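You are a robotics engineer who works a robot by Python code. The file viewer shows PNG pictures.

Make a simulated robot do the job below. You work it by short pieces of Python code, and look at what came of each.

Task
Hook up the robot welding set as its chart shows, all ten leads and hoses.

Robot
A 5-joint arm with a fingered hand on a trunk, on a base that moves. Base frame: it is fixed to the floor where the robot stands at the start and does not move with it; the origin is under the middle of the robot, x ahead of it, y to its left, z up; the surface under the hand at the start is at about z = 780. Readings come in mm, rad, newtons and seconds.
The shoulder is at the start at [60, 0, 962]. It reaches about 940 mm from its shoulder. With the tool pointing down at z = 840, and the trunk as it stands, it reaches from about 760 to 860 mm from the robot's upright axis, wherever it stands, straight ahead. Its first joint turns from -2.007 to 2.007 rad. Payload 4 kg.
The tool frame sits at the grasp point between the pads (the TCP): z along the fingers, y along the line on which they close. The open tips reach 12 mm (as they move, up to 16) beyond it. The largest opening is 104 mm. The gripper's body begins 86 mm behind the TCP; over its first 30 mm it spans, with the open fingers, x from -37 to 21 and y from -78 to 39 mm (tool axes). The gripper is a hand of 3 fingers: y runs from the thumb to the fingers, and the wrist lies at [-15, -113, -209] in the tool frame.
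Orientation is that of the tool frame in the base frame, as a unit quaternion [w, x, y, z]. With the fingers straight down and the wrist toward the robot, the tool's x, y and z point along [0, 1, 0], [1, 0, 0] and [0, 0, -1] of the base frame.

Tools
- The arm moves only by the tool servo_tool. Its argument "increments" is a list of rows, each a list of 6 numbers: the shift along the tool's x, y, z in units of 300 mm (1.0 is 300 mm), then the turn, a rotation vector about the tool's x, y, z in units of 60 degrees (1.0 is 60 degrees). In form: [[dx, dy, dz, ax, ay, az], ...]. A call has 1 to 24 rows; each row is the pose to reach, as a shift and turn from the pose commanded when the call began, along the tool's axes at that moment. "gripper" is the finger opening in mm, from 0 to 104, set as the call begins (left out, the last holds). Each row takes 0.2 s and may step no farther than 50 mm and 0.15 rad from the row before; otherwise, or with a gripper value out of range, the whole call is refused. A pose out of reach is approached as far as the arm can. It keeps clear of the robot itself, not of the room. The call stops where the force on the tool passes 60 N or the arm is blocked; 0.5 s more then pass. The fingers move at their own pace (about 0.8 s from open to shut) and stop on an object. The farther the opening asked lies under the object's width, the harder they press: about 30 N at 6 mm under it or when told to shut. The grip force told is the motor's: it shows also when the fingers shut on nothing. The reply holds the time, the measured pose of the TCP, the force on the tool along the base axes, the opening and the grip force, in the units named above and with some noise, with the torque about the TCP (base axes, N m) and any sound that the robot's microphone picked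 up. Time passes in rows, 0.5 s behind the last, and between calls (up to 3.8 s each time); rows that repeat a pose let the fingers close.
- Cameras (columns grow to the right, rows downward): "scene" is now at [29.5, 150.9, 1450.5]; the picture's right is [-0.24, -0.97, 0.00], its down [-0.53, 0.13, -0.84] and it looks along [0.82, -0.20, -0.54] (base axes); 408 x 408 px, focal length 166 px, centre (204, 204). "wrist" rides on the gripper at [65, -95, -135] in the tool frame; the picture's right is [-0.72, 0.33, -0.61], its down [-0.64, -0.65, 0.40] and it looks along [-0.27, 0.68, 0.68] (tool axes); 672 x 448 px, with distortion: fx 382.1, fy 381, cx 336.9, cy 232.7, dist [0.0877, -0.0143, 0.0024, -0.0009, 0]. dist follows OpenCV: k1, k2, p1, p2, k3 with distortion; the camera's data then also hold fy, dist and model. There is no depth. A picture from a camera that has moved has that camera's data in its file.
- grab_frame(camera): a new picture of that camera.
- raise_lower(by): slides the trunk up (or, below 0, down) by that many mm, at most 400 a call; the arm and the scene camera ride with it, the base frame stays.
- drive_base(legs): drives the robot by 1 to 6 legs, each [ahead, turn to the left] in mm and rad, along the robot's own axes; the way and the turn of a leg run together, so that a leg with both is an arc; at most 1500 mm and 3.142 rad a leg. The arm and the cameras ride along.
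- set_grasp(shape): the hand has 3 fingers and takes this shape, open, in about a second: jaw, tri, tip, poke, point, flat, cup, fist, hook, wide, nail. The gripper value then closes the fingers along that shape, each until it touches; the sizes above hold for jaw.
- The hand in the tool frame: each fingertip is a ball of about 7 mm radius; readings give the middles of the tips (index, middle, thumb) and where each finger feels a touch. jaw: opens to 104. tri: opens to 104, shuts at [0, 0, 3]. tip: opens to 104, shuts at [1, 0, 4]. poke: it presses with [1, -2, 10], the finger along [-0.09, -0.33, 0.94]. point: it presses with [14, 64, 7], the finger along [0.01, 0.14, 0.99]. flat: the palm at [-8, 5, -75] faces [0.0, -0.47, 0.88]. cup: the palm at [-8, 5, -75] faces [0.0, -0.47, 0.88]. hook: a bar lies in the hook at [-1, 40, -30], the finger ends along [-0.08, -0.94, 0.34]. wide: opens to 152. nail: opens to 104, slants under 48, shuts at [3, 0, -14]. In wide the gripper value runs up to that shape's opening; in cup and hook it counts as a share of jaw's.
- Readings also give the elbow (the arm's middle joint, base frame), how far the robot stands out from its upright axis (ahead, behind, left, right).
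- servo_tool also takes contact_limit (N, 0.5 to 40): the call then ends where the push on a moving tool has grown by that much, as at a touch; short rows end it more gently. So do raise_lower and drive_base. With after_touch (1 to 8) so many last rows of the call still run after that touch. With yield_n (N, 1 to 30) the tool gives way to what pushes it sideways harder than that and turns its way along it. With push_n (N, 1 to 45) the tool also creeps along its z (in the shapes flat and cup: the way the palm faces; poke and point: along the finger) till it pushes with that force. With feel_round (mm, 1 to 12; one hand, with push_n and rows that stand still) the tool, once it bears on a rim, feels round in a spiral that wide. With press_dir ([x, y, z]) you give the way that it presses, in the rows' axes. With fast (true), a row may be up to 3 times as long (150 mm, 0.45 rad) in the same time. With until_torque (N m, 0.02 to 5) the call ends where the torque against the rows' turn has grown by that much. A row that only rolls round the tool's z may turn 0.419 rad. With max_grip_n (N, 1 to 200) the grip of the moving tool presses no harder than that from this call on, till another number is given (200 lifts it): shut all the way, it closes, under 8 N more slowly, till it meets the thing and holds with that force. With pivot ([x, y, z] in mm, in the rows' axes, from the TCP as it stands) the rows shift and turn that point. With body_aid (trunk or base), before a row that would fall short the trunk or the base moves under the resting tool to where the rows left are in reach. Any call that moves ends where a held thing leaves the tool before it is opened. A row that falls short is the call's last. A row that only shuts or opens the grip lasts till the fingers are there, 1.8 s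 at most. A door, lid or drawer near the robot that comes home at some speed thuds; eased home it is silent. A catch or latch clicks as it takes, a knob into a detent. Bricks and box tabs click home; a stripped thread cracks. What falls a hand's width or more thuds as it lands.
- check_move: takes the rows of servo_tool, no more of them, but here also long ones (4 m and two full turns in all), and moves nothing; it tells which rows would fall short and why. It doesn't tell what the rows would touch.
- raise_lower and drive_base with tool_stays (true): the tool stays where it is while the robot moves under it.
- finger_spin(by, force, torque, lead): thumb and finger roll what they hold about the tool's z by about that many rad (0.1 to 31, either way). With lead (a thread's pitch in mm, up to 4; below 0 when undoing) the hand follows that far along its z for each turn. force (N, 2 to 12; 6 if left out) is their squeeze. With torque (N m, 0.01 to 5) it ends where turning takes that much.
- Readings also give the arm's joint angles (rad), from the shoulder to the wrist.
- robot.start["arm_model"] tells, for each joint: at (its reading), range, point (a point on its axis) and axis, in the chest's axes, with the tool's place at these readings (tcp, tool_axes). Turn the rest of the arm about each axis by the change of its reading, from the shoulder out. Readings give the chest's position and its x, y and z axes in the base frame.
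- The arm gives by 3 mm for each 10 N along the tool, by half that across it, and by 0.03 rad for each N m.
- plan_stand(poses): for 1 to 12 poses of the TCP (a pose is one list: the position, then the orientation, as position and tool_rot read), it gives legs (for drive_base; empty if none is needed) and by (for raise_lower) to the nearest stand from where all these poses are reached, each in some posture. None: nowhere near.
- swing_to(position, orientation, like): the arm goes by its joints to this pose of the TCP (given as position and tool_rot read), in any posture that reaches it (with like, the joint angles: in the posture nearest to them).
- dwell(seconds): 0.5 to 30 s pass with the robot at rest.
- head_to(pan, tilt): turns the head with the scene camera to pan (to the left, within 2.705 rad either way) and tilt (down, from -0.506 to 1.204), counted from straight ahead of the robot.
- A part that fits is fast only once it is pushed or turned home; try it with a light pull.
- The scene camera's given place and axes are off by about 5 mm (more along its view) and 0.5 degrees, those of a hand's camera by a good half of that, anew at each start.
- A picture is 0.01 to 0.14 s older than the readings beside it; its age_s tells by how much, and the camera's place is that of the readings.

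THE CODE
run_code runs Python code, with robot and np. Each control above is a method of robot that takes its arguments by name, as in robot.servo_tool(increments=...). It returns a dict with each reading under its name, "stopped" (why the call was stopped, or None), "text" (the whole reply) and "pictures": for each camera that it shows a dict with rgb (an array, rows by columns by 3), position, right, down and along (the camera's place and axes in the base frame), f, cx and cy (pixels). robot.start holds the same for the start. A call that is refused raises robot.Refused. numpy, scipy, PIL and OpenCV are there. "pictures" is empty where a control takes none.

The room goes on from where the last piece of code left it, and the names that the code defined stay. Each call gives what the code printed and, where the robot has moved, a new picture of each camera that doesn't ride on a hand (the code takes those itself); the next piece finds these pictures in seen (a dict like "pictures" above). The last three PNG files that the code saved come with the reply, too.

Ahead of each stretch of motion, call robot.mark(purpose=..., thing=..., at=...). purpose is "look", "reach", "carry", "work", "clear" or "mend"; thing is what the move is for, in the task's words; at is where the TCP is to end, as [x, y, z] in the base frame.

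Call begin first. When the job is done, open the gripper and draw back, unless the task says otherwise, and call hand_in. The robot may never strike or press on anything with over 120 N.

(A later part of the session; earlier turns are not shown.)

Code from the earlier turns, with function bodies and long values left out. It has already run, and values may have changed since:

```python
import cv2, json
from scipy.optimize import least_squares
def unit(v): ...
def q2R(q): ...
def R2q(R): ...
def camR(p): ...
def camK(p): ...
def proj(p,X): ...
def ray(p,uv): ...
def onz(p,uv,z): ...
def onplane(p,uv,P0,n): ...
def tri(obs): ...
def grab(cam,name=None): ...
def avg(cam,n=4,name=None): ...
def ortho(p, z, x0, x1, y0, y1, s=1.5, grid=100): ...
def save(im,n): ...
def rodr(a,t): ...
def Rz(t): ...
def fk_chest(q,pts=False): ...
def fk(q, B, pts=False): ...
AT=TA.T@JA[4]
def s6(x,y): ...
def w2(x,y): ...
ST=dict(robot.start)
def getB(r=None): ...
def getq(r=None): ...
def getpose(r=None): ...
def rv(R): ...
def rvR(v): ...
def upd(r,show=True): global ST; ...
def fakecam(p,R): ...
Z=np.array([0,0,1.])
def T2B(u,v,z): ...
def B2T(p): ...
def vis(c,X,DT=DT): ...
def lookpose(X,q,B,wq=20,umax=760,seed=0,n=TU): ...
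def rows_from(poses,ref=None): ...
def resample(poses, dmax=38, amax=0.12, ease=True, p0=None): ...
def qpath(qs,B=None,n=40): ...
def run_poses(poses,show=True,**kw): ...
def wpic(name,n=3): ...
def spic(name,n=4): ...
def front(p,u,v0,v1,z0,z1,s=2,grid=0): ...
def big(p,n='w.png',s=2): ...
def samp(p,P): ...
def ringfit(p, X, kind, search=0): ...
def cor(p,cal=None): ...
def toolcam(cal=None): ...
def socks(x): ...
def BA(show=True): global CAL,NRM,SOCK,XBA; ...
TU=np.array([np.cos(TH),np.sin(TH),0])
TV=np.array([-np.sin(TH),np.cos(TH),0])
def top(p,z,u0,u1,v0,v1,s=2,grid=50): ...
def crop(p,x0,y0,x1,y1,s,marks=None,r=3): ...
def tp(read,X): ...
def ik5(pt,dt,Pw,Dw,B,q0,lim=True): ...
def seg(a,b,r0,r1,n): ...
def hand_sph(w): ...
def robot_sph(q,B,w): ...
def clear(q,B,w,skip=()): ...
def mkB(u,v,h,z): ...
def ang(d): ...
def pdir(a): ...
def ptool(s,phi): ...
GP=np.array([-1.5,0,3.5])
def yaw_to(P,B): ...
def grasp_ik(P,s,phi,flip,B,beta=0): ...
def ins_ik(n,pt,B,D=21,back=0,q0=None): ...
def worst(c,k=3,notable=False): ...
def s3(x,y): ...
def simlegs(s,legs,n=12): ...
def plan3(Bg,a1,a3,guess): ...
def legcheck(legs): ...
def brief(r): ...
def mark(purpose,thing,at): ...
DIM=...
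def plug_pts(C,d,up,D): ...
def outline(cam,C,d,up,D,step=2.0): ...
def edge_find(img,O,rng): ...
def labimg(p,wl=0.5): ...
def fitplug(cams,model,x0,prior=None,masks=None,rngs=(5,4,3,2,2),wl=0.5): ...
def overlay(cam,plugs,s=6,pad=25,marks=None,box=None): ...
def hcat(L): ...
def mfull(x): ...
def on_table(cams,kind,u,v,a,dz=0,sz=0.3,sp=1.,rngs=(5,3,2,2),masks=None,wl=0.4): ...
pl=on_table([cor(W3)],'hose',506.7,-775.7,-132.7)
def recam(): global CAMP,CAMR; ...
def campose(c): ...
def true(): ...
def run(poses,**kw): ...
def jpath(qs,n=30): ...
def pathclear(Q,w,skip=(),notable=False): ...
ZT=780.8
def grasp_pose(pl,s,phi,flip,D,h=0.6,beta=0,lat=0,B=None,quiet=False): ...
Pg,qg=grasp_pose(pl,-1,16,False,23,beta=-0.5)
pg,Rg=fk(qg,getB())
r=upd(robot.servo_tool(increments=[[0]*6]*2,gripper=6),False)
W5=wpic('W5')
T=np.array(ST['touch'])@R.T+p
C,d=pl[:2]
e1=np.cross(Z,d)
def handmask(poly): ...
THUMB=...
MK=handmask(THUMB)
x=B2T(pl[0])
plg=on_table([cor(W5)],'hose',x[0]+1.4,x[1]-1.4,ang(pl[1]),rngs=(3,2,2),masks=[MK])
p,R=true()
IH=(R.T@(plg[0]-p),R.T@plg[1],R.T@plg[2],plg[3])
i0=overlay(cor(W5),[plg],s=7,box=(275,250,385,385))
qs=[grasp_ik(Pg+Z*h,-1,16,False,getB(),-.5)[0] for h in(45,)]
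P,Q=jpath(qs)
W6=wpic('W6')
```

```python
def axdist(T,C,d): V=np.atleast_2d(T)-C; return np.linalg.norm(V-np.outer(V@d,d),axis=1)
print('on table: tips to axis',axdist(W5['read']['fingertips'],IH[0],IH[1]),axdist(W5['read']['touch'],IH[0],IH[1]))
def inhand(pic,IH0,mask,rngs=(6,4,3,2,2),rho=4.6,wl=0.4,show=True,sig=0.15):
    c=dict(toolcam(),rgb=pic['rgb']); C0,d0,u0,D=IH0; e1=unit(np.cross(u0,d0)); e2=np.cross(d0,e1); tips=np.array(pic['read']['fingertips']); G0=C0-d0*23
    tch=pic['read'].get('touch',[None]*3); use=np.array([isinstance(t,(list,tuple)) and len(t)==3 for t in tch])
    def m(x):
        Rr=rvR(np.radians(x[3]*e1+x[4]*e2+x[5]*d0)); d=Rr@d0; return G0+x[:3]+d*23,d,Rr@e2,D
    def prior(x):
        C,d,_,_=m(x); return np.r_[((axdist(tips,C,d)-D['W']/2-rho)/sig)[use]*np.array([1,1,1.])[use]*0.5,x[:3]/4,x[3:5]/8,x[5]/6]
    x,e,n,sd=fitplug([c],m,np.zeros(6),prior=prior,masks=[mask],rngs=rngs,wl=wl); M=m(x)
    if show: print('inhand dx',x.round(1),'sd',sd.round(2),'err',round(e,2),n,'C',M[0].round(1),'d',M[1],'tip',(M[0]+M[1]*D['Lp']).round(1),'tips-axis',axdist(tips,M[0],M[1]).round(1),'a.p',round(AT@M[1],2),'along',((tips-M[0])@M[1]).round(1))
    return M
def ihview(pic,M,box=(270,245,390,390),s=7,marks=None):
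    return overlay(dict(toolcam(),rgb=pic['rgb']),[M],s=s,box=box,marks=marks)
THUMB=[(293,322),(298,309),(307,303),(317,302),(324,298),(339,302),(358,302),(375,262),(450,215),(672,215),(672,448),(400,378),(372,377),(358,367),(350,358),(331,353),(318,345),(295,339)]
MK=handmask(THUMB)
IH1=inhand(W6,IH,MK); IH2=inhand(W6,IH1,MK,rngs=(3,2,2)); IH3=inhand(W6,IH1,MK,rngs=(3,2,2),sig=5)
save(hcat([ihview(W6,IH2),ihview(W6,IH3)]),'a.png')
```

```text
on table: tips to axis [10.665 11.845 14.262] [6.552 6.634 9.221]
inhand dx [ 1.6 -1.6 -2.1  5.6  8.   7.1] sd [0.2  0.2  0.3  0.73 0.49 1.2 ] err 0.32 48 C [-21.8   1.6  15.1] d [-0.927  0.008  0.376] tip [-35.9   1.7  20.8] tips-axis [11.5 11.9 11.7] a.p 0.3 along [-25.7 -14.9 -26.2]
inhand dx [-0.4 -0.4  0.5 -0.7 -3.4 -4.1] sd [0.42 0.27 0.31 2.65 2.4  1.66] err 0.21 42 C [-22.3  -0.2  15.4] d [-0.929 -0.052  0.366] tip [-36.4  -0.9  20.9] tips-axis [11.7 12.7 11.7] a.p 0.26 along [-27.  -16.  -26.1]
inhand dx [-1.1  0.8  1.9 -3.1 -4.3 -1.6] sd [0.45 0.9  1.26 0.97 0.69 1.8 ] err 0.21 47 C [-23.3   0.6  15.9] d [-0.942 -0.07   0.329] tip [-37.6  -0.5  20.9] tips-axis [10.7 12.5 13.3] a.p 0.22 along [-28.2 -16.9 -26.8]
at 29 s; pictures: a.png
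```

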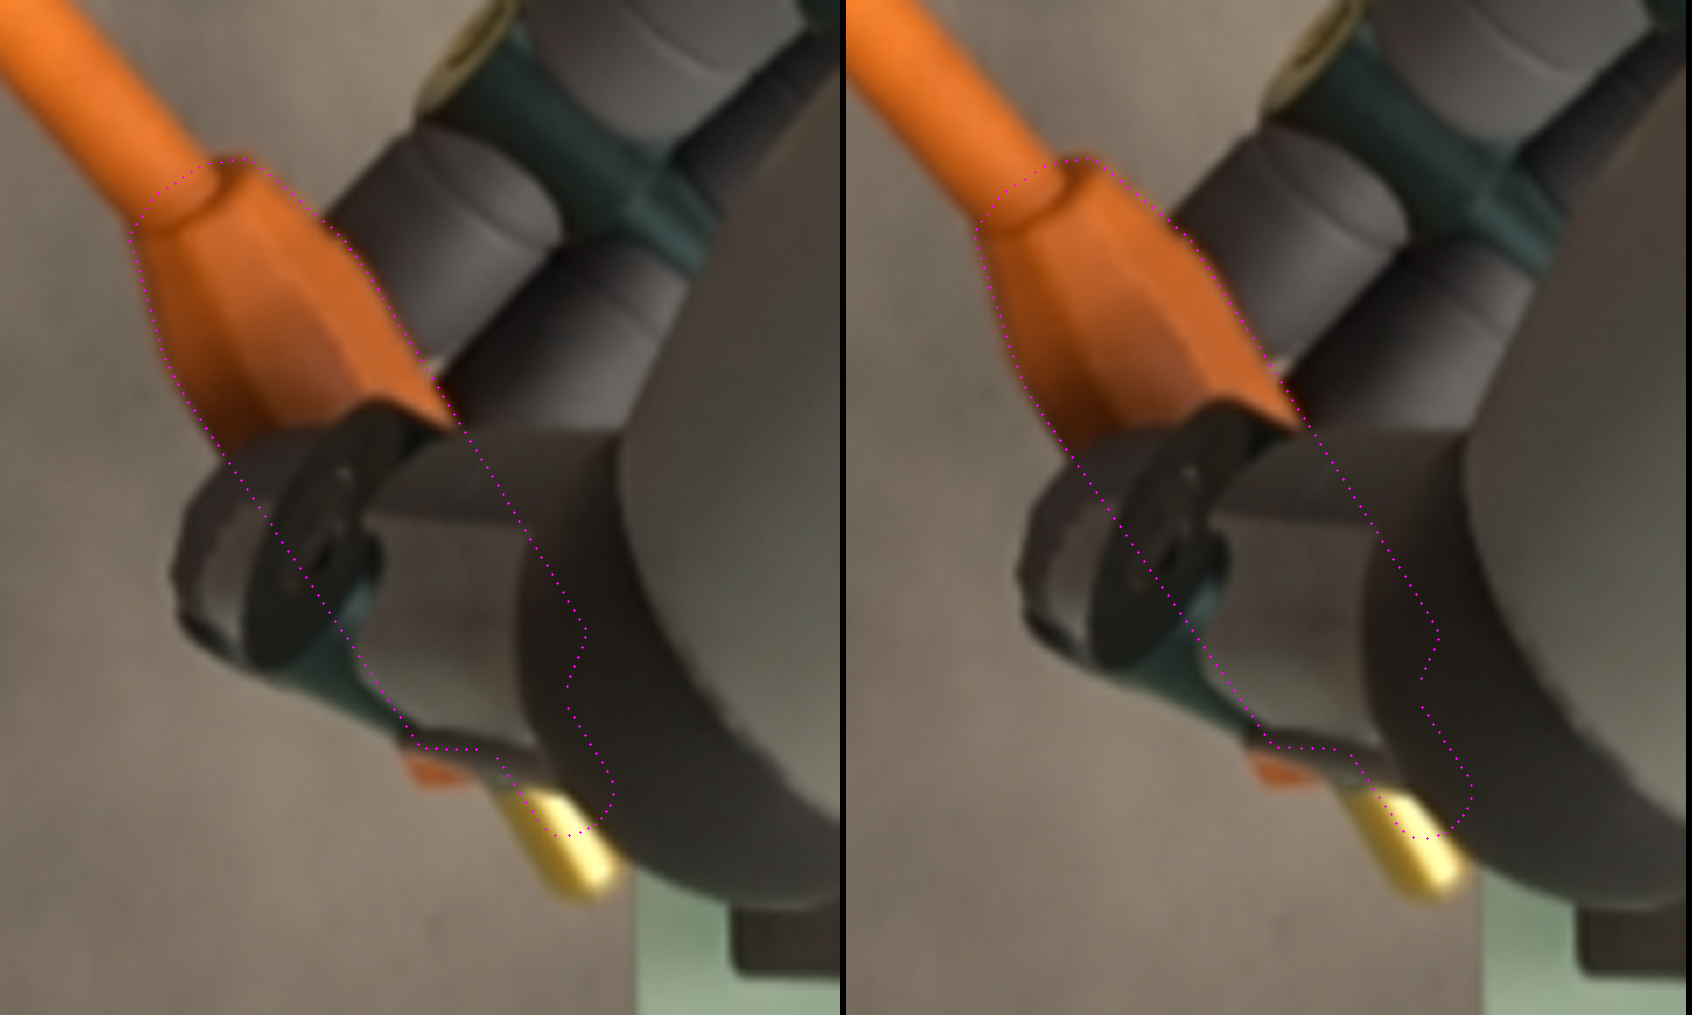

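```python
def ih_init(IH0,tip_uv,rear_uv,tips,rho=4.6):
    c=toolcam(); C0,d0,u0,D=IH0; e1=unit(np.cross(u0,d0)); e2=np.cross(d0,e1); G0=C0-d0*23; tips=np.array(tips)
    def m(x):
        Rr=rvR(np.radians(x[3]*e1+x[4]*e2)); d=Rr@d0; return G0+x[:3]+d*23,d,Rr@e2,D
    def res(x):
        C,d,_,_=m(x); uv=proj(c,[C+d*D['Lp'],C-d*(D['L']+D['Lt'])]); a=axdist(tips,C,d)
        return np.r_[(uv[0]-tip_uv)/.7,(uv[1]-rear_uv)/.7,(a[2]-min(a[0],a[1]))/1.0,x[:3]/4,x[3:]/15]
    return m(least_squares(res,np.zeros(5)).x)
def zc(x,y,box=(270,245),s=7): return np.array([box[0]+(x+.5)/s-.5,box[1]+(y+.5)/s-.5])
def inhand(pic,IH0,mask,rngs=(3,2,2),wl=0.15,show=True,sig=0.4):
    c=dict(toolcam(),rgb=pic['rgb']); C0,d0,u0,D=IH0; e1=unit(np.cross(u0,d0)); e2=np.cross(d0,e1); tips=np.array(pic['read']['fingertips']); G0=C0-d0*23
    def m(x):
        Rr=rvR(np.radians(x[3]*e1+x[4]*e2+x[5]*d0)); d=Rr@d0; return G0+x[:3]+d*23,d,Rr@e2,D
    def prior(x):
        C,d,_,_=m(x); a=axdist(tips,C,d); return np.r_[(a[2]-min(a[0],a[1]))/sig,x[:3]/4,x[3:5]/8,x[5]/6]
    x,e,n,sd=fitplug([c],m,np.zeros(6),prior=prior,masks=[mask],rngs=rngs,wl=wl); M=m(x)
    if show: print('inhand dx',x.round(1),'sd',sd.round(2),'err',round(e,2),n,'C',M[0].round(1),'d',M[1],'tip',(M[0]+M[1]*D['Lp']).round(1),'tips-axis',axdist(tips,M[0],M[1]).round(1),'a.p',round(AT@M[1],2),'along',((tips-M[0])@M[1]).round(1))
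    return M
I0=ih_init(IH,zc(580,868),zc(195,210),ST['fingertips'])
IH2=inhand(W6,I0,MK); IH3=inhand(W6,I0,MK,sig=5)
print(axdist(ST['touch'],*IH2[:2]),axdist(ST['touch'],*IH3[:2]))
save(hcat([ihview(W6,IH2),ihview(W6,IH3)]),'a.png')
```

```text
inhand dx [ 0.5  0.1 -1.  -0.9 -1.  -1. ] sd [0.13 0.16 0.22 0.31 0.34 1.16] err 0.14 62 C [-23.1  -3.7  13.7] d [-0.942 -0.181  0.283] tip [-37.4  -6.5  18. ] tips-axis [11.7 13.5 11.6] a.p 0.12 along [-28.9 -17.2 -25. ]
inhand dx [ 0.8 -0.7 -2.  -0.1 -0.1  0.4] sd [0.35 0.65 0.89 0.6  0.73 1.4 ] err 0.14 62 C [-22.7  -4.2  13. ] d [-0.94  -0.166  0.298] tip [-37.   -6.7  17.6] tips-axis [12.5 13.7 10.4] a.p 0.14 along [-28.3 -16.7 -24.7]
[8.726 7.259 7.459] [9.556 7.939 6.271]
at 29 s; pictures: a.png
```

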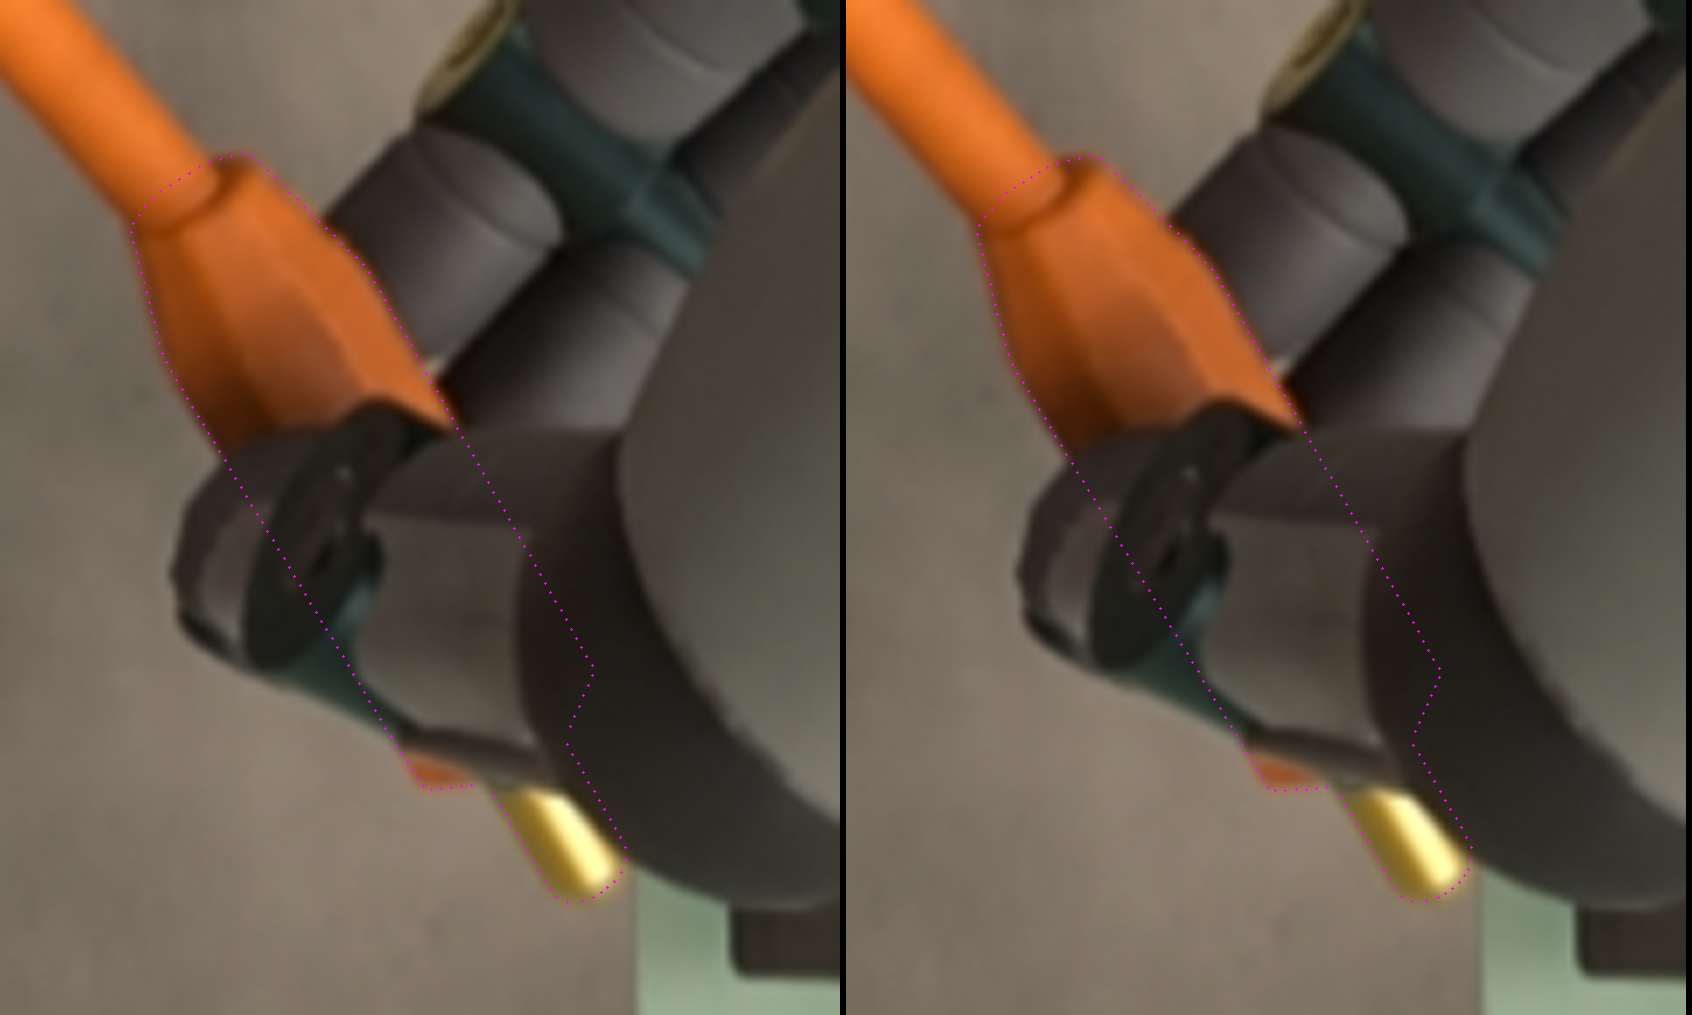

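```python
def hand_sph(w):
    y=w/2+7; f=w/104; S=[]
    for xt,xm in((6,12),(-11,-16)):
        tip=(xt,y,4); dip=(xt+.25*(xm-xt),(y+11)*(1-f)+56*f,-10*(1-f)-13*f); pip=(xt+.55*(xm-xt),31*(1-f)+45*f,-30*(1-f)-38*f); mcp=(xm,26,-70)
        S+=[seg(tip,dip,8,9,3),seg(dip,pip,9,10,4),seg(pip,mcp,10,13,5)]
    tip=(0,-y,3); ip=(0,(-y-12)*(1-f)-55*f,-17*(1-f)-21*f); mp=(0,-36*(1-f)-46*f,-48); cm=(0,-33,-85)
    S+=[seg(tip,ip,9,10,4),seg(ip,mp,10,12,4),seg(mp,cm,13,19,4)]
    for x in(-18,3): S+=[seg((x,20,-80),(x,-45,-110),19,19,5)]
    S+=[seg((-15,-40,-112),(-15,-71,-153),28,34,4),seg((-15,-71,-153),(-15,-113,-209),38,47,4),np.array([[69.5,-106,-146,17]]),seg((69,-106,-146),(0,-80,-150),7,7,5)]
    return np.vstack(S)
HS={}
def tipof(M): return M[0]+M[1]*M[3]['Lp']
def at_sock(n,M,gap,dv=0,dz=0,q0=None,B=None,dirw=None):
    # pin tip 'gap' mm before the panel (negative: inside)
    B=getB() if B is None else B; P=SOCK[n]-TU*gap+TV*dv+Z*dz
    return ik5(tipof(M),M[1],P,TU if dirw is None else dirw,B,q0 if q0 is not None else [yaw_to(P,B),1.0,1.4,0.4,1.57*np.sign(M[1][0])])
M=IH2
for n in('WF_HOT','WC_BACK'):
    q,e=at_sock(n,M,-M[3]['Lp']); print(n,q,e,worst(clear(q,getB(),14),4))
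def via(M,u,v,z,a,q0,el=0):
    q,e=ik5(tipof(M),M[1],T2B(u,v,z),pdir(a)*np.cos(np.radians(el))+Z*np.sin(np.radians(el)),getB(),q0)
    if e>0.5: print('via error',e)
    return q
qe,e=at_sock('WF_HOT',M,28)
qa=via(M,590,-720,900,-100,getq()); qb=via(M,730,-450,915,-25,qe); qc=via(M,820,-320,850,-3,qe)
print(getq(),qa,qb,qc,qe)
P,Q=jpath([qa,qb,qc,qe]); print(pathclear(Q,14)); Pr=resample(P,30,0.1); print(len(Pr),B2T(np.array([p+R@tipof(M) for p,R in Pr])).round(0).tolist())
print(robot.check_move(increments=rows_from(Pr[:24],true()))['text'])
```

```text
WF_HOT [-0.38   1.109  1.45   0.458 -1.557] 1.6958855387305474e-13 [('WF', 5.0, 50), ('chart', 33.9, 50), ('table', 37.6, 0), ('PS', 49.5, 36)]
WC_BACK [-0.629  1.272  1.055  0.674 -1.305] 2.9398993755954954e-13 [('PS', 1.0, 60), ('table', 43.1, 0), ('WF', 44.4, 27), ('chart', 120.1, 60)]
[ 0.913  0.953  2.44  -0.934 -0.452] [ 0.578  0.626  2.33  -0.088 -0.757] [-0.199  0.624  2.216  0.16  -1.299] [-0.414  0.94   1.788  0.286 -1.469] [-0.406  1.036  1.633  0.348 -1.531]
[('table', 37.6, (0, 120)), ('WF', 48.1, (50, 120)), ('chart', 77.1, (50, 120))]
29 [[499.0, -787.0, 836.0], [510.0, -783.0, 847.0], [522.0, -777.0, 860.0], [536.0, -769.0, 872.0], [549.0, -759.0, 883.0], [563.0, -747.0, 891.0], [576.0, -735.0, 897.0], [589.0, -721.0, 900.0], [602.0, -706.0, 901.0], [615.0, -690.0, 901.0], [629.0, -673.0, 902.0], [642.0, -656.0, 903.0], [654.0, -637.0, 904.0], [665.0, -617.0, 904.0], [676.0, -597.0, 905.0], [686.0, -575.0, 906.0], [695.0, -553.0, 907.0], [704.0, -531.0, 908.0], [712.0, -507.0, 910.0], [719.0, -483.0, 911.0], [727.0, -458.0, 914.0], [739.0, -431.0, 915.0], [755.0, -403.0, 908.0], [772.0, -378.0, 895.0], [787.0, -354.0, 881.0], [804.0, -333.0, 864.0], [825.0, -318.0, 847.0], [844.0, -312.0, 836.0], [854.0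, -311.0, 832.0]]
every row is in reach
fingertips at the last pose, as now bent (base frame): [[799.0, -148.0, 891.0], [814.0, -144.0, 896.0], [807.0, -164.0, 907.0]]
at 29 s; pictures: scene
```

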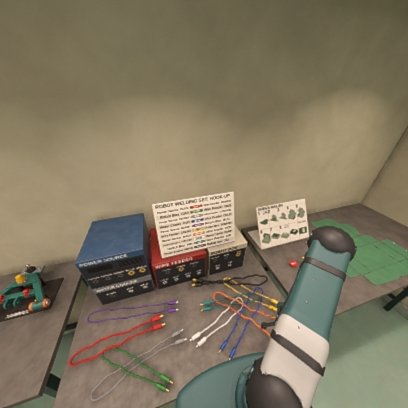

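```python
Pr=resample(P,38,0.128); print(len(Pr))
r=run(Pr)
W7=wpic('W7'); big(W7); S7=spic('S7'); save(top(S7,788,400,920,-880,220,1.3),'o2.png')
```

```text
23
t 30.9 stop stopped in row 7: the held thing left the tool; the commanded pose is now the measured one T [ 579.5 -709.7  898. ] F [-0.3 -0.6  0. ] w 5.4 ff 20.7 q [ 0.684  0.648  2.356 -0.199 -0.688] cz 1229.9
    fingertips: [[6.1, 6.7, 2.0], [-11.5, 5.3, 1.9], [0.3, -1.2, -0.3]]
    heard: thud
    stopped in row 7: the held thing left the tool; the commanded pose is now the measured one
at 31 s; pictures: scene, w.png, o2.png
```

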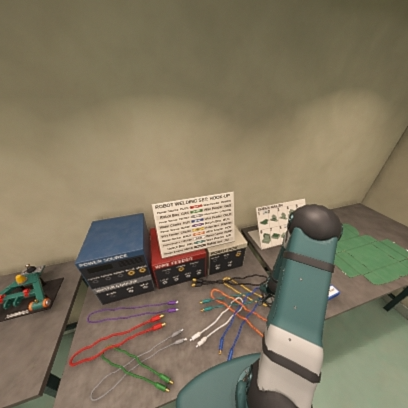

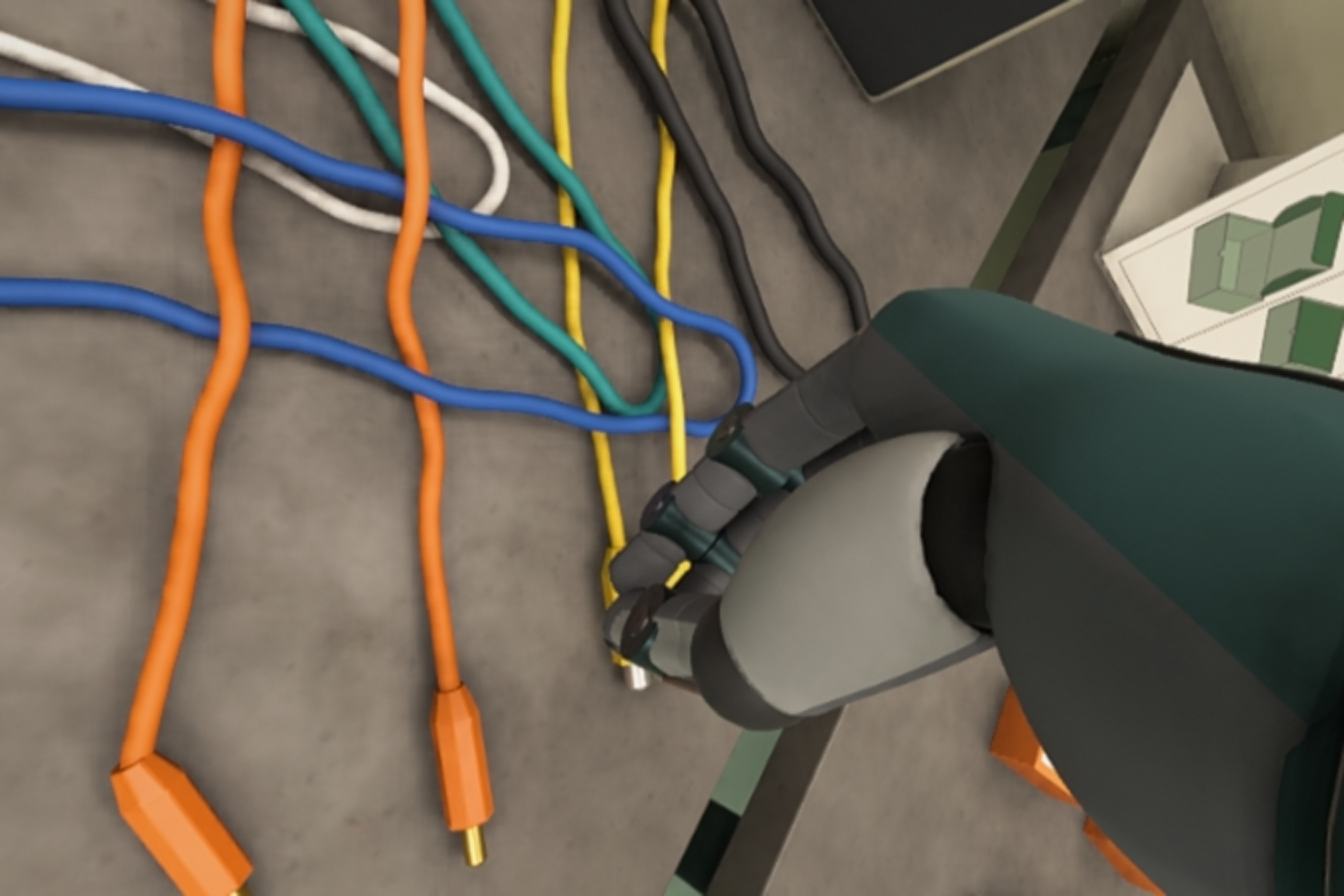

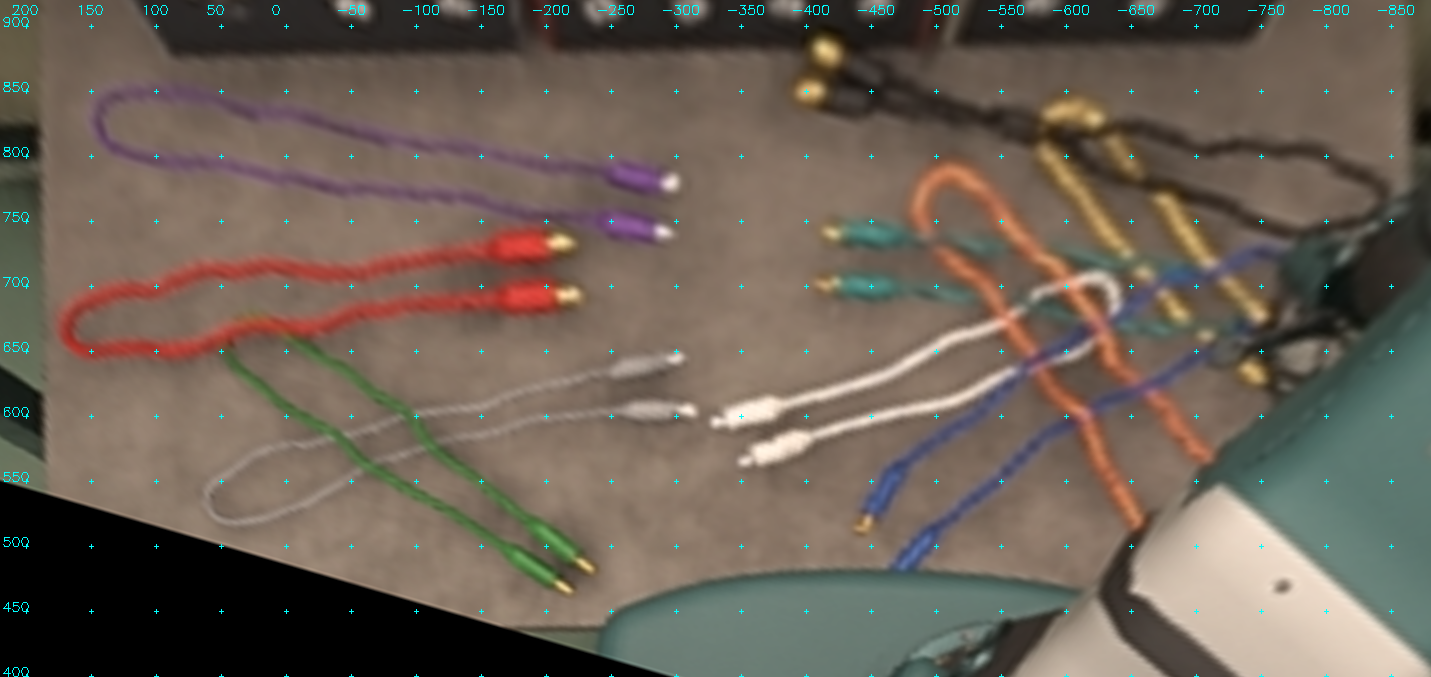

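```python
save(top(cor(W7),788,420,880,-880,-520,2.6),'o.png')
def click(cam,kind,tip,rear,dz=0):
    z=ZT+DIM[kind]['W']/2+dz; a,b=onz(cam,[w2(*tip),w2(*rear)],z); d=unit(a-b); C=(a+b)/2+d*((DIM[kind]['L']+DIM[kind]['Lt']+DIM[kind]['Lp'])/2-DIM[kind]['Lp']); t=B2T(C)
    print('click len',round(np.linalg.norm(a-b),1)); return t[0],t[1],ang(d)
pl=on_table([cor(W7)],'hose',*click(cor(W7),'hose',(476,858),(449,693)),rngs=(3,2,2),wl=.15)
save(overlay(cor(W7),[pl]),'a.png')
for phi in(20,26,32): grasp_pose(pl,-1,phi,False,22)
```

```text
click len 58.4
plug front [ 510.3 -761.   788.  -133.1   -0.    -0. ] err 0.21 102
grasp e 0.0 off 15.2 tip heights [ 8.  13.3 10.5] q [ 0.867  1.134  2.385 -1.1   -0.544]
grasp e 0.0 off 21.9 tip heights [ 7.8 14.8 10.8] q [ 0.852  1.169  2.393 -1.191 -0.681]
grasp e 0.0 off 27.5 tip heights [ 7.8 16.4 11.3] q [ 0.84   1.214  2.398 -1.296 -0.804]
at 31 s; pictures: o.png, a.png
```

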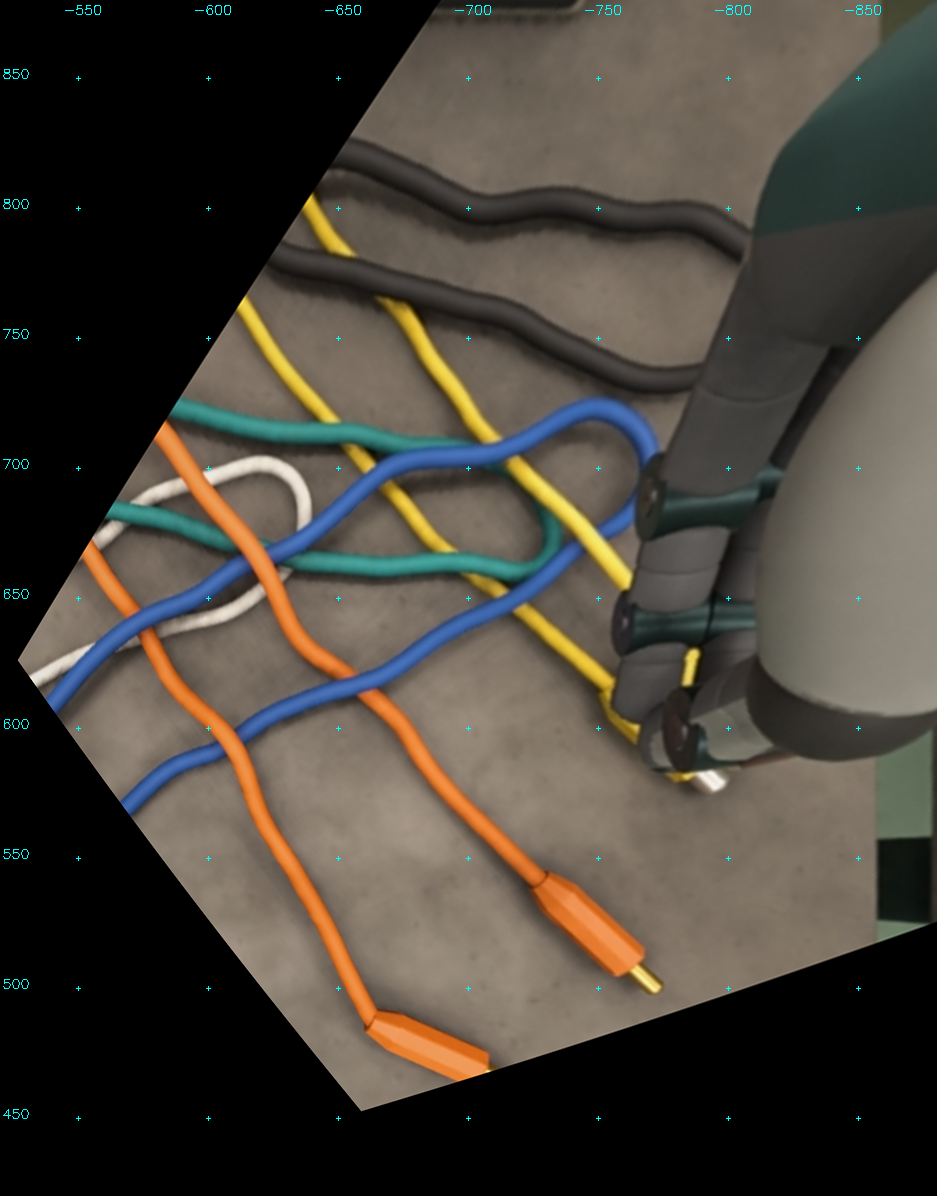

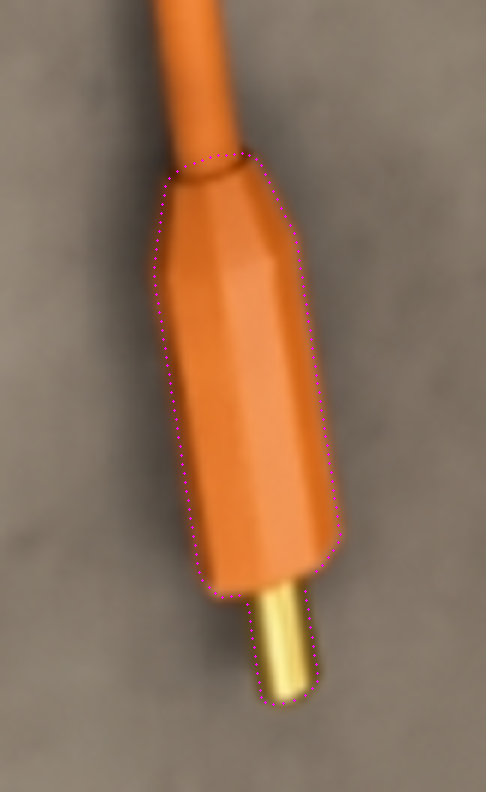

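```python
plB=on_table([cor(W7)],'hose',*click(cor(W7),'hose',(255,920),(137,770)),rngs=(6,4,2,2),wl=.15)
for phi in(20,26,30): grasp_pose(plB,-1,phi,False,22)
for phi in(20,26,30): grasp_pose(plB,-1,phi,False,22,B=getB()+[0,0,0,50])
for cz in(1260,1290):
    B=getB(); B[3]=cz
    for n in('WC_BACK','WC_OUT'): print(cz,n,ins_ik(n,ptool(-1,26)[0],B))
save(overlay(cor(W7),[plB]),'a.png')
```

```text
click len 57.1
plug front [ 469.2 -703.8  788.  -113.6   -0.     1.8] err 0.12 87
grasp e 0.0 off -4.2 tip heights [ 8.  13.3 10.5] q [ 0.867  1.25   2.539 -1.369 -0.544]
grasp e 0.0 off 2.7 tip heights [ 7.8 14.8 10.8] q [ 0.848  1.297  2.539 -1.464 -0.681]
grasp e 0.0 off 6.7 tip heights [ 7.8 15.9 11.2] q [ 0.837  1.334  2.536 -1.535 -0.765]
grasp e 0.0 off -4.2 tip heights [ 8.  13.3 10.5] q [ 0.867  1.411  2.402 -1.393 -0.544]
grasp e 0.0 off 2.7 tip heights [ 7.8 14.8 10.8] q [ 0.848  1.453  2.398 -1.479 -0.681]
grasp e 0.0 off 6.7 tip heights [ 7.8 15.9 11.2] q [ 0.837  1.486  2.392 -1.544 -0.765]
1260 WC_BACK (array([-0.623,  1.22 ,  1.347,  0.144, -1.234]), np.float64(3.502811755871615e-13))
1260 WC_OUT (array([-0.713,  1.309,  1.14 ,  0.231, -1.135]), np.float64(7.846926872585578e-12))
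1290 WC_BACK (array([-0.623,  1.297,  1.289,  0.125, -1.234]), np.float64(4.2715101513668367e-13))
1290 WC_OUT (array([-0.713,  1.388,  1.073,  0.219, -1.135]), np.float64(3.622271511615189e-13))
at 31 s; pictures: a.png
```

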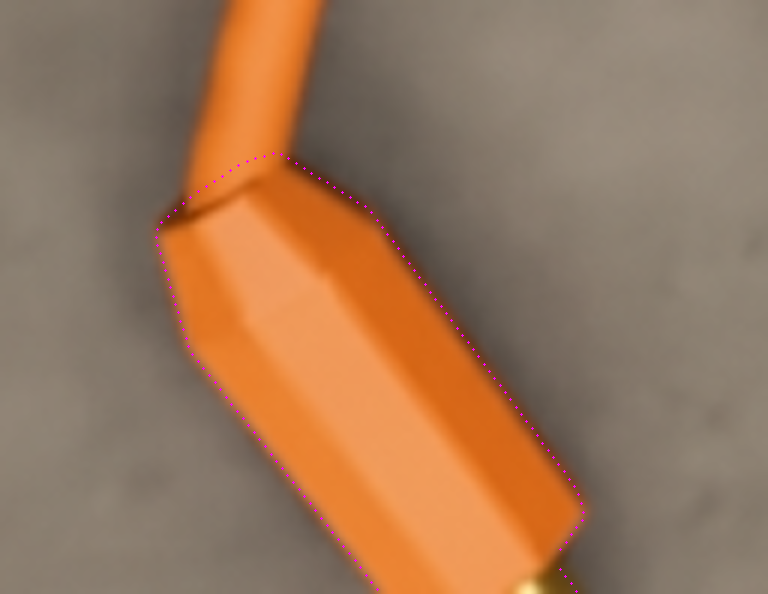

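```python
mark('mend','orange hose plug',plB[0]-plB[1]*22+Z*3)
r=upd(robot.set_grasp(shape='nail')); 
brief(upd(robot.raise_lower(by=60.),False))
Pg,qg=grasp_pose(plB,-1,23.5,False,22)
q1,e,_=grasp_ik(Pg+Z*25,-1,23.5,False,getB()); print(q1,e)
P,Q=jpath([q1]); print(pathclear(Q,30),Q[:,2].max()); run(resample(P,36),gripper=26)
W8=wpic('W8'); big(W8)
```

```text
t: 31.8
position: [750.7, -524.0, 896.9]
tool_rot: [-0.037, 0.631, 0.746, -0.212]
ft_force: [-0.3, 0.2, -1.0]
wrist_torque: [0.01, 0.01, -0.01]
gripper_width: 90.9
finger_force: 0.0
shape: nail
fingertips: [[0.5, 57.0, 3.2], [-9.0, -4.3, -44.2], [-0.2, -58.1, 2.7]]
joint angles: [0.686, 0.649, 0.0, 2.354, 0.0, -0.201, -0.688]
elbow: [638.3, -458.1, 1477.7]
trunk travel left (down, up): [-743.0, 247.0]
robot x, y, heading: [368.0, -369.1, 0.23]
stands out: [407.0, 286.0, 326.0, 326.0]
chest position: [369.6, -369.0, 1231.1]
chest axes: [[0.973, 0.2306, -0.0001], [-0.2306, 0.973, 0.0], [0.0001, 0.0, 1.0]]
head pan, tilt: [-0.241, 0.574]
t 33.1 stop None T [ 579.6 -708.5  957.1] F [0.3 0.8 0.5] w 90.5 ff 0.0 q [ 0.686  0.649  2.354 -0.201 -0.688] cz 1289.6
    fingertips: [[0.7, 57.6, 2.0], [-8.7, -4.4, -47.2], [0.1, -58.9, 2.0]]
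grasp e 0.0 off -0.3 tip heights [ 7.8 14.1 10.6] q [ 0.859  1.461  2.37  -1.438 -0.626]
[ 0.859  1.386  2.442 -1.435 -0.626] 3.243405371326241e-12
[('table', 25.4, (0, 30)), ('RB', 236.3, (41, 0)), ('chart', 265.6, (41, 0))] 2.4421483572349687
t 35.2 stop None T [ 476.1 -681.   819.6] F [ 0.6 -0.6  1. ] w 25.5 ff 0.0 q [ 0.869  1.393  2.442 -1.44  -0.639] cz 1289.6
    fingertips: [[1.8, 19.2, -13.0], [-8.7, -4.4, -47.2], [2.0, -21.3, -15.1]]
at 35 s; pictures: scene, w.png
```

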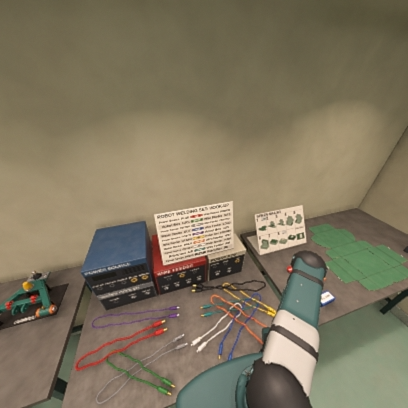

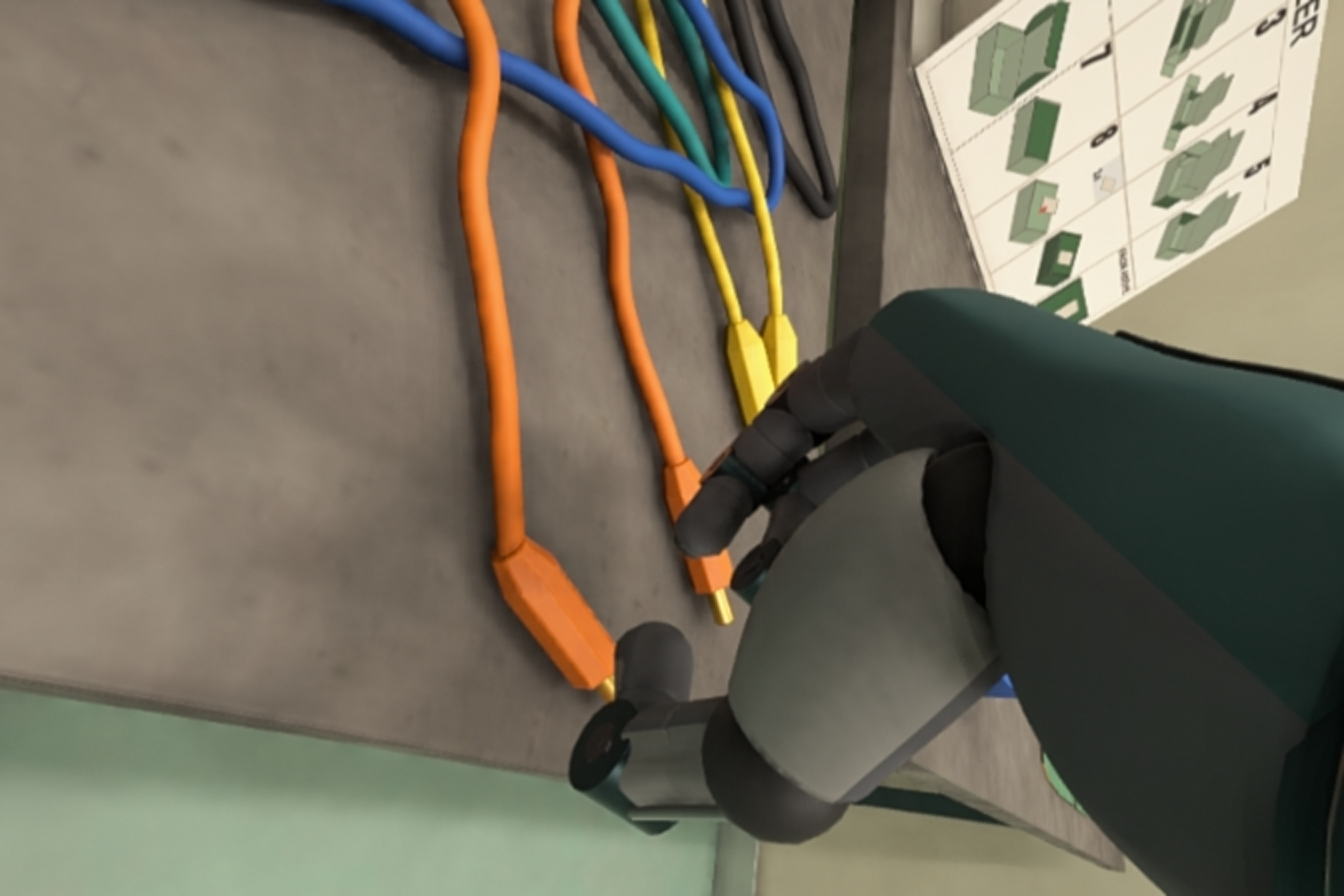

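```python
x=B2T(plB[0]); MK8=handmask([(305,312),(335,305),(372,262),(450,215),(672,215),(672,448),(280,448),(283,375),(303,350)])
plB=on_table([cor(W8)],'hose',x[0],x[1],ang(plB[1]),rngs=(3,2,2),wl=.15,masks=[MK8])
GP=np.array([2.2,-0.7,-14.])
def nail_pose(pl,s,phi,flip,D,hc=8.5,beta=0,lat=0,B=None,quiet=False):
    C,d,up,Dm=pl; P=C-d*D+lat*np.cross(Z,d); P[2]=max(P[2]-Dm['W']/2,ZT)+hc
    q,e,an=grasp_ik(P,s,phi,flip,getB() if B is None else B,beta)
    if not quiet: print('grasp e',round(e,1),'off',round((an-ang(d)+180)%360-180,1),'q',q)
    return P,q
Pg,qg=nail_pose(plB,-1,24,False,22,beta=2); pg,Rg=fk(qg,getB())
q2,e,_=grasp_ik(Pg+Z*6,-1,24,False,getB(),2)
P,Q=jpath([q2]); run(resample(P,20))
p,R=true(); print(B2T(p-pg))
poses=[(p+(pg-p)*f,Rg) for f in(.4,.7,1.0)]+[(pg-Z*k,Rg) for k in(1,2,3,4)]
r=run(poses,contact_limit=2.5)
p,R=true(); tips=np.array(ST['fingertips'])@R.T+p; print(B2T(p-pg),tips[:,2]-ZT)
W9=wpic('W9'); big(W9)
```

```text
plug front [ 469.5 -702.3  788.  -113.6   -0.1    4.2] err 0.1 86
grasp e 0.0 off -2.5 q [ 0.888  1.527  2.308 -1.477 -0.613]
t 36.6 stop None T [ 475.5 -689.7  783.4] F [-0.7 -0.7 -0.2] w 25.4 ff 0.2 q [ 0.894  1.51   2.327 -1.477 -0.606] cz 1289.6
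    fingertips: [[2.3, 19.4, -12.8], [-8.7, -4.4, -47.2], [1.8, -20.0, -14.5]]
[-0.505  1.194  5.577]
t 38.5 stop stopped in row 7: the force on the tool changed by as much as was asked; the commanded pose now lies on the row's line, as far along as the tool got T [ 477.2 -690.1  776.2] F [-0.3  0.1  0.5] w 26.0 ff 0.1 q [ 0.892  1.531  2.304 -1.478 -0.614] cz 1289.6
    fingertips: [[2.3, 19.4, -12.8], [-8.7, -4.4, -47.2], [1.1, -21.4, -14.8]]
    touch: [-, -, [7.2, -22.0, -8.6]]
    stopped in row 7: the force on the tool changed by as much as was asked; the commanded pose now lies on the row's line, as far along as the tool got
[ 1.774  0.549 -1.05 ] [ 7.06  42.072  7.903]
at 38 s; pictures: scene, w.png
```

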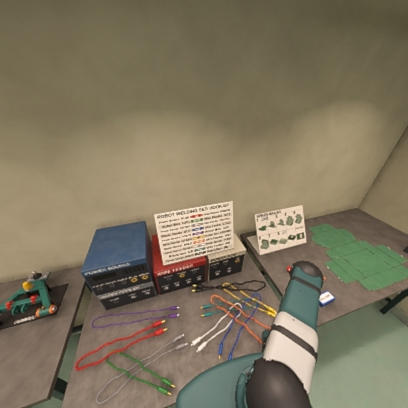

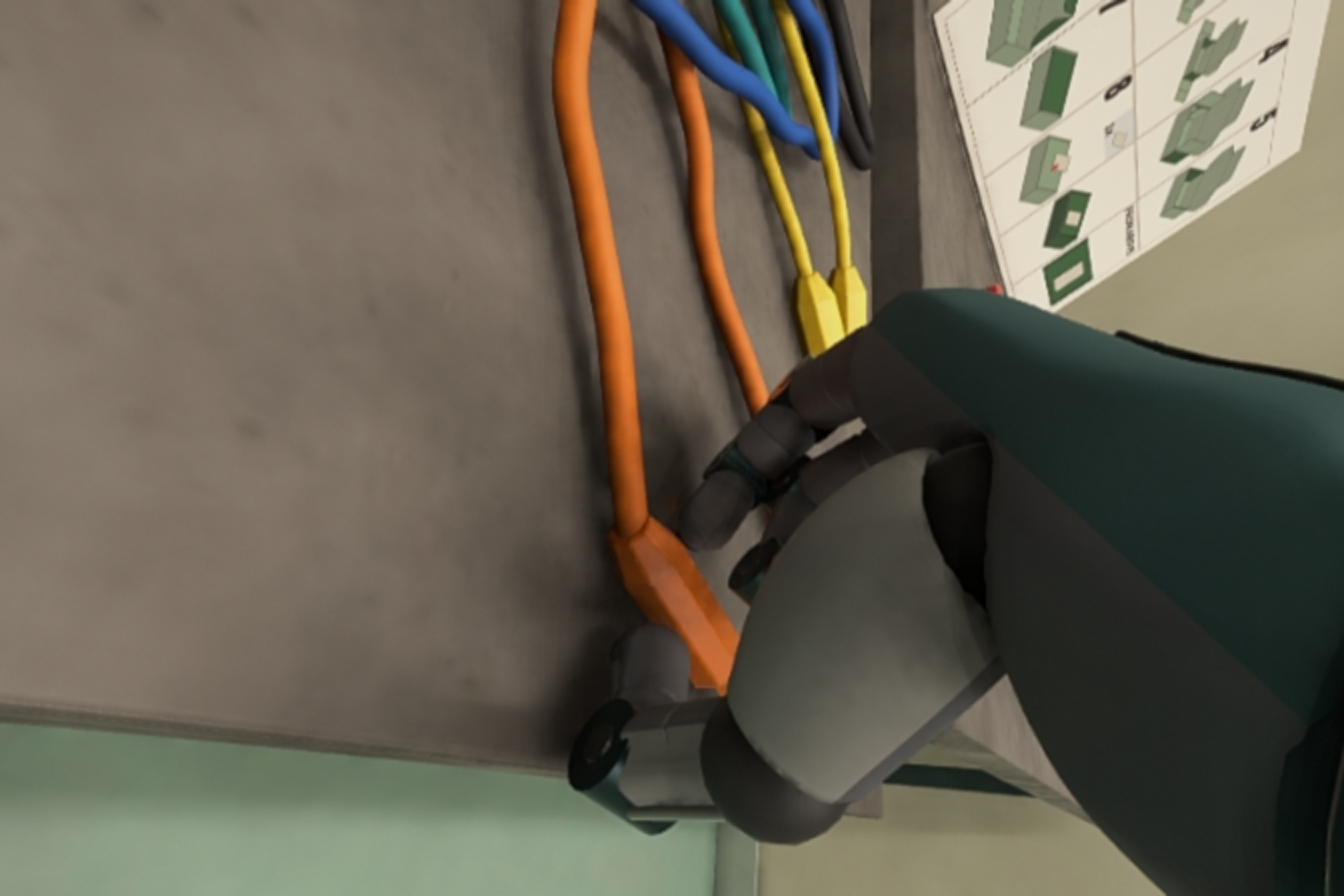

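```python
r=upd(robot.servo_tool(increments=[[0]*6]*3,gripper=5),False); brief(r)
p,R=true(); print((np.array(ST['fingertips'])@R.T+p)[:,2]-ZT)
W10=wpic('W10')
mark('carry','orange hose plug',SOCK['WC_BACK']-TU*23)
q1=grasp_ik(Pg+Z*35+TU*8,-1,24,False,getB(),2)[0]
P,Q=jpath([q1]); run(resample(P,10))
W11=wpic('W11'); big(W11)
save(hcat([crop(W10,290,245,400,390,7),crop(W11,290,245,400,390,7)]),'a.png')
```

```text
t 40.0 stop None T [ 477.2 -690.4  776.8] F [-1.7  0.1  4. ] w 12.5 ff 30.4 q [ 0.89   1.529  2.306 -1.48  -0.614] cz 1289.6
    mean force: [-0.46, -0.22, 1.8]
    fingertips: [[3.5, 13.6, -13.2], [-9.4, -3.1, -57.1], [3.7, -11.8, -15.1]]
    touch: [[-1.0, 9.1, -9.2], -, [1.1, -6.1, -10.4]]
[ 8.498 53.14   9.147]
t 41.5 stop None T [ 485.  -691.7  808.2] F [-1.  -0.1 -0.6] w 11.9 ff 30.1 q [ 0.873  1.426  2.393 -1.464 -0.614] cz 1289.6
    fingertips: [[3.5, 13.6, -13.2], [-9.2, -3.5, -59.4], [3.7, -11.8, -15.1]]
    touch: [[-0.7, 8.9, -8.9], -, [1.3, -6.7, -9.5]]
at 42 s; pictures: scene, w.png, a.png
```

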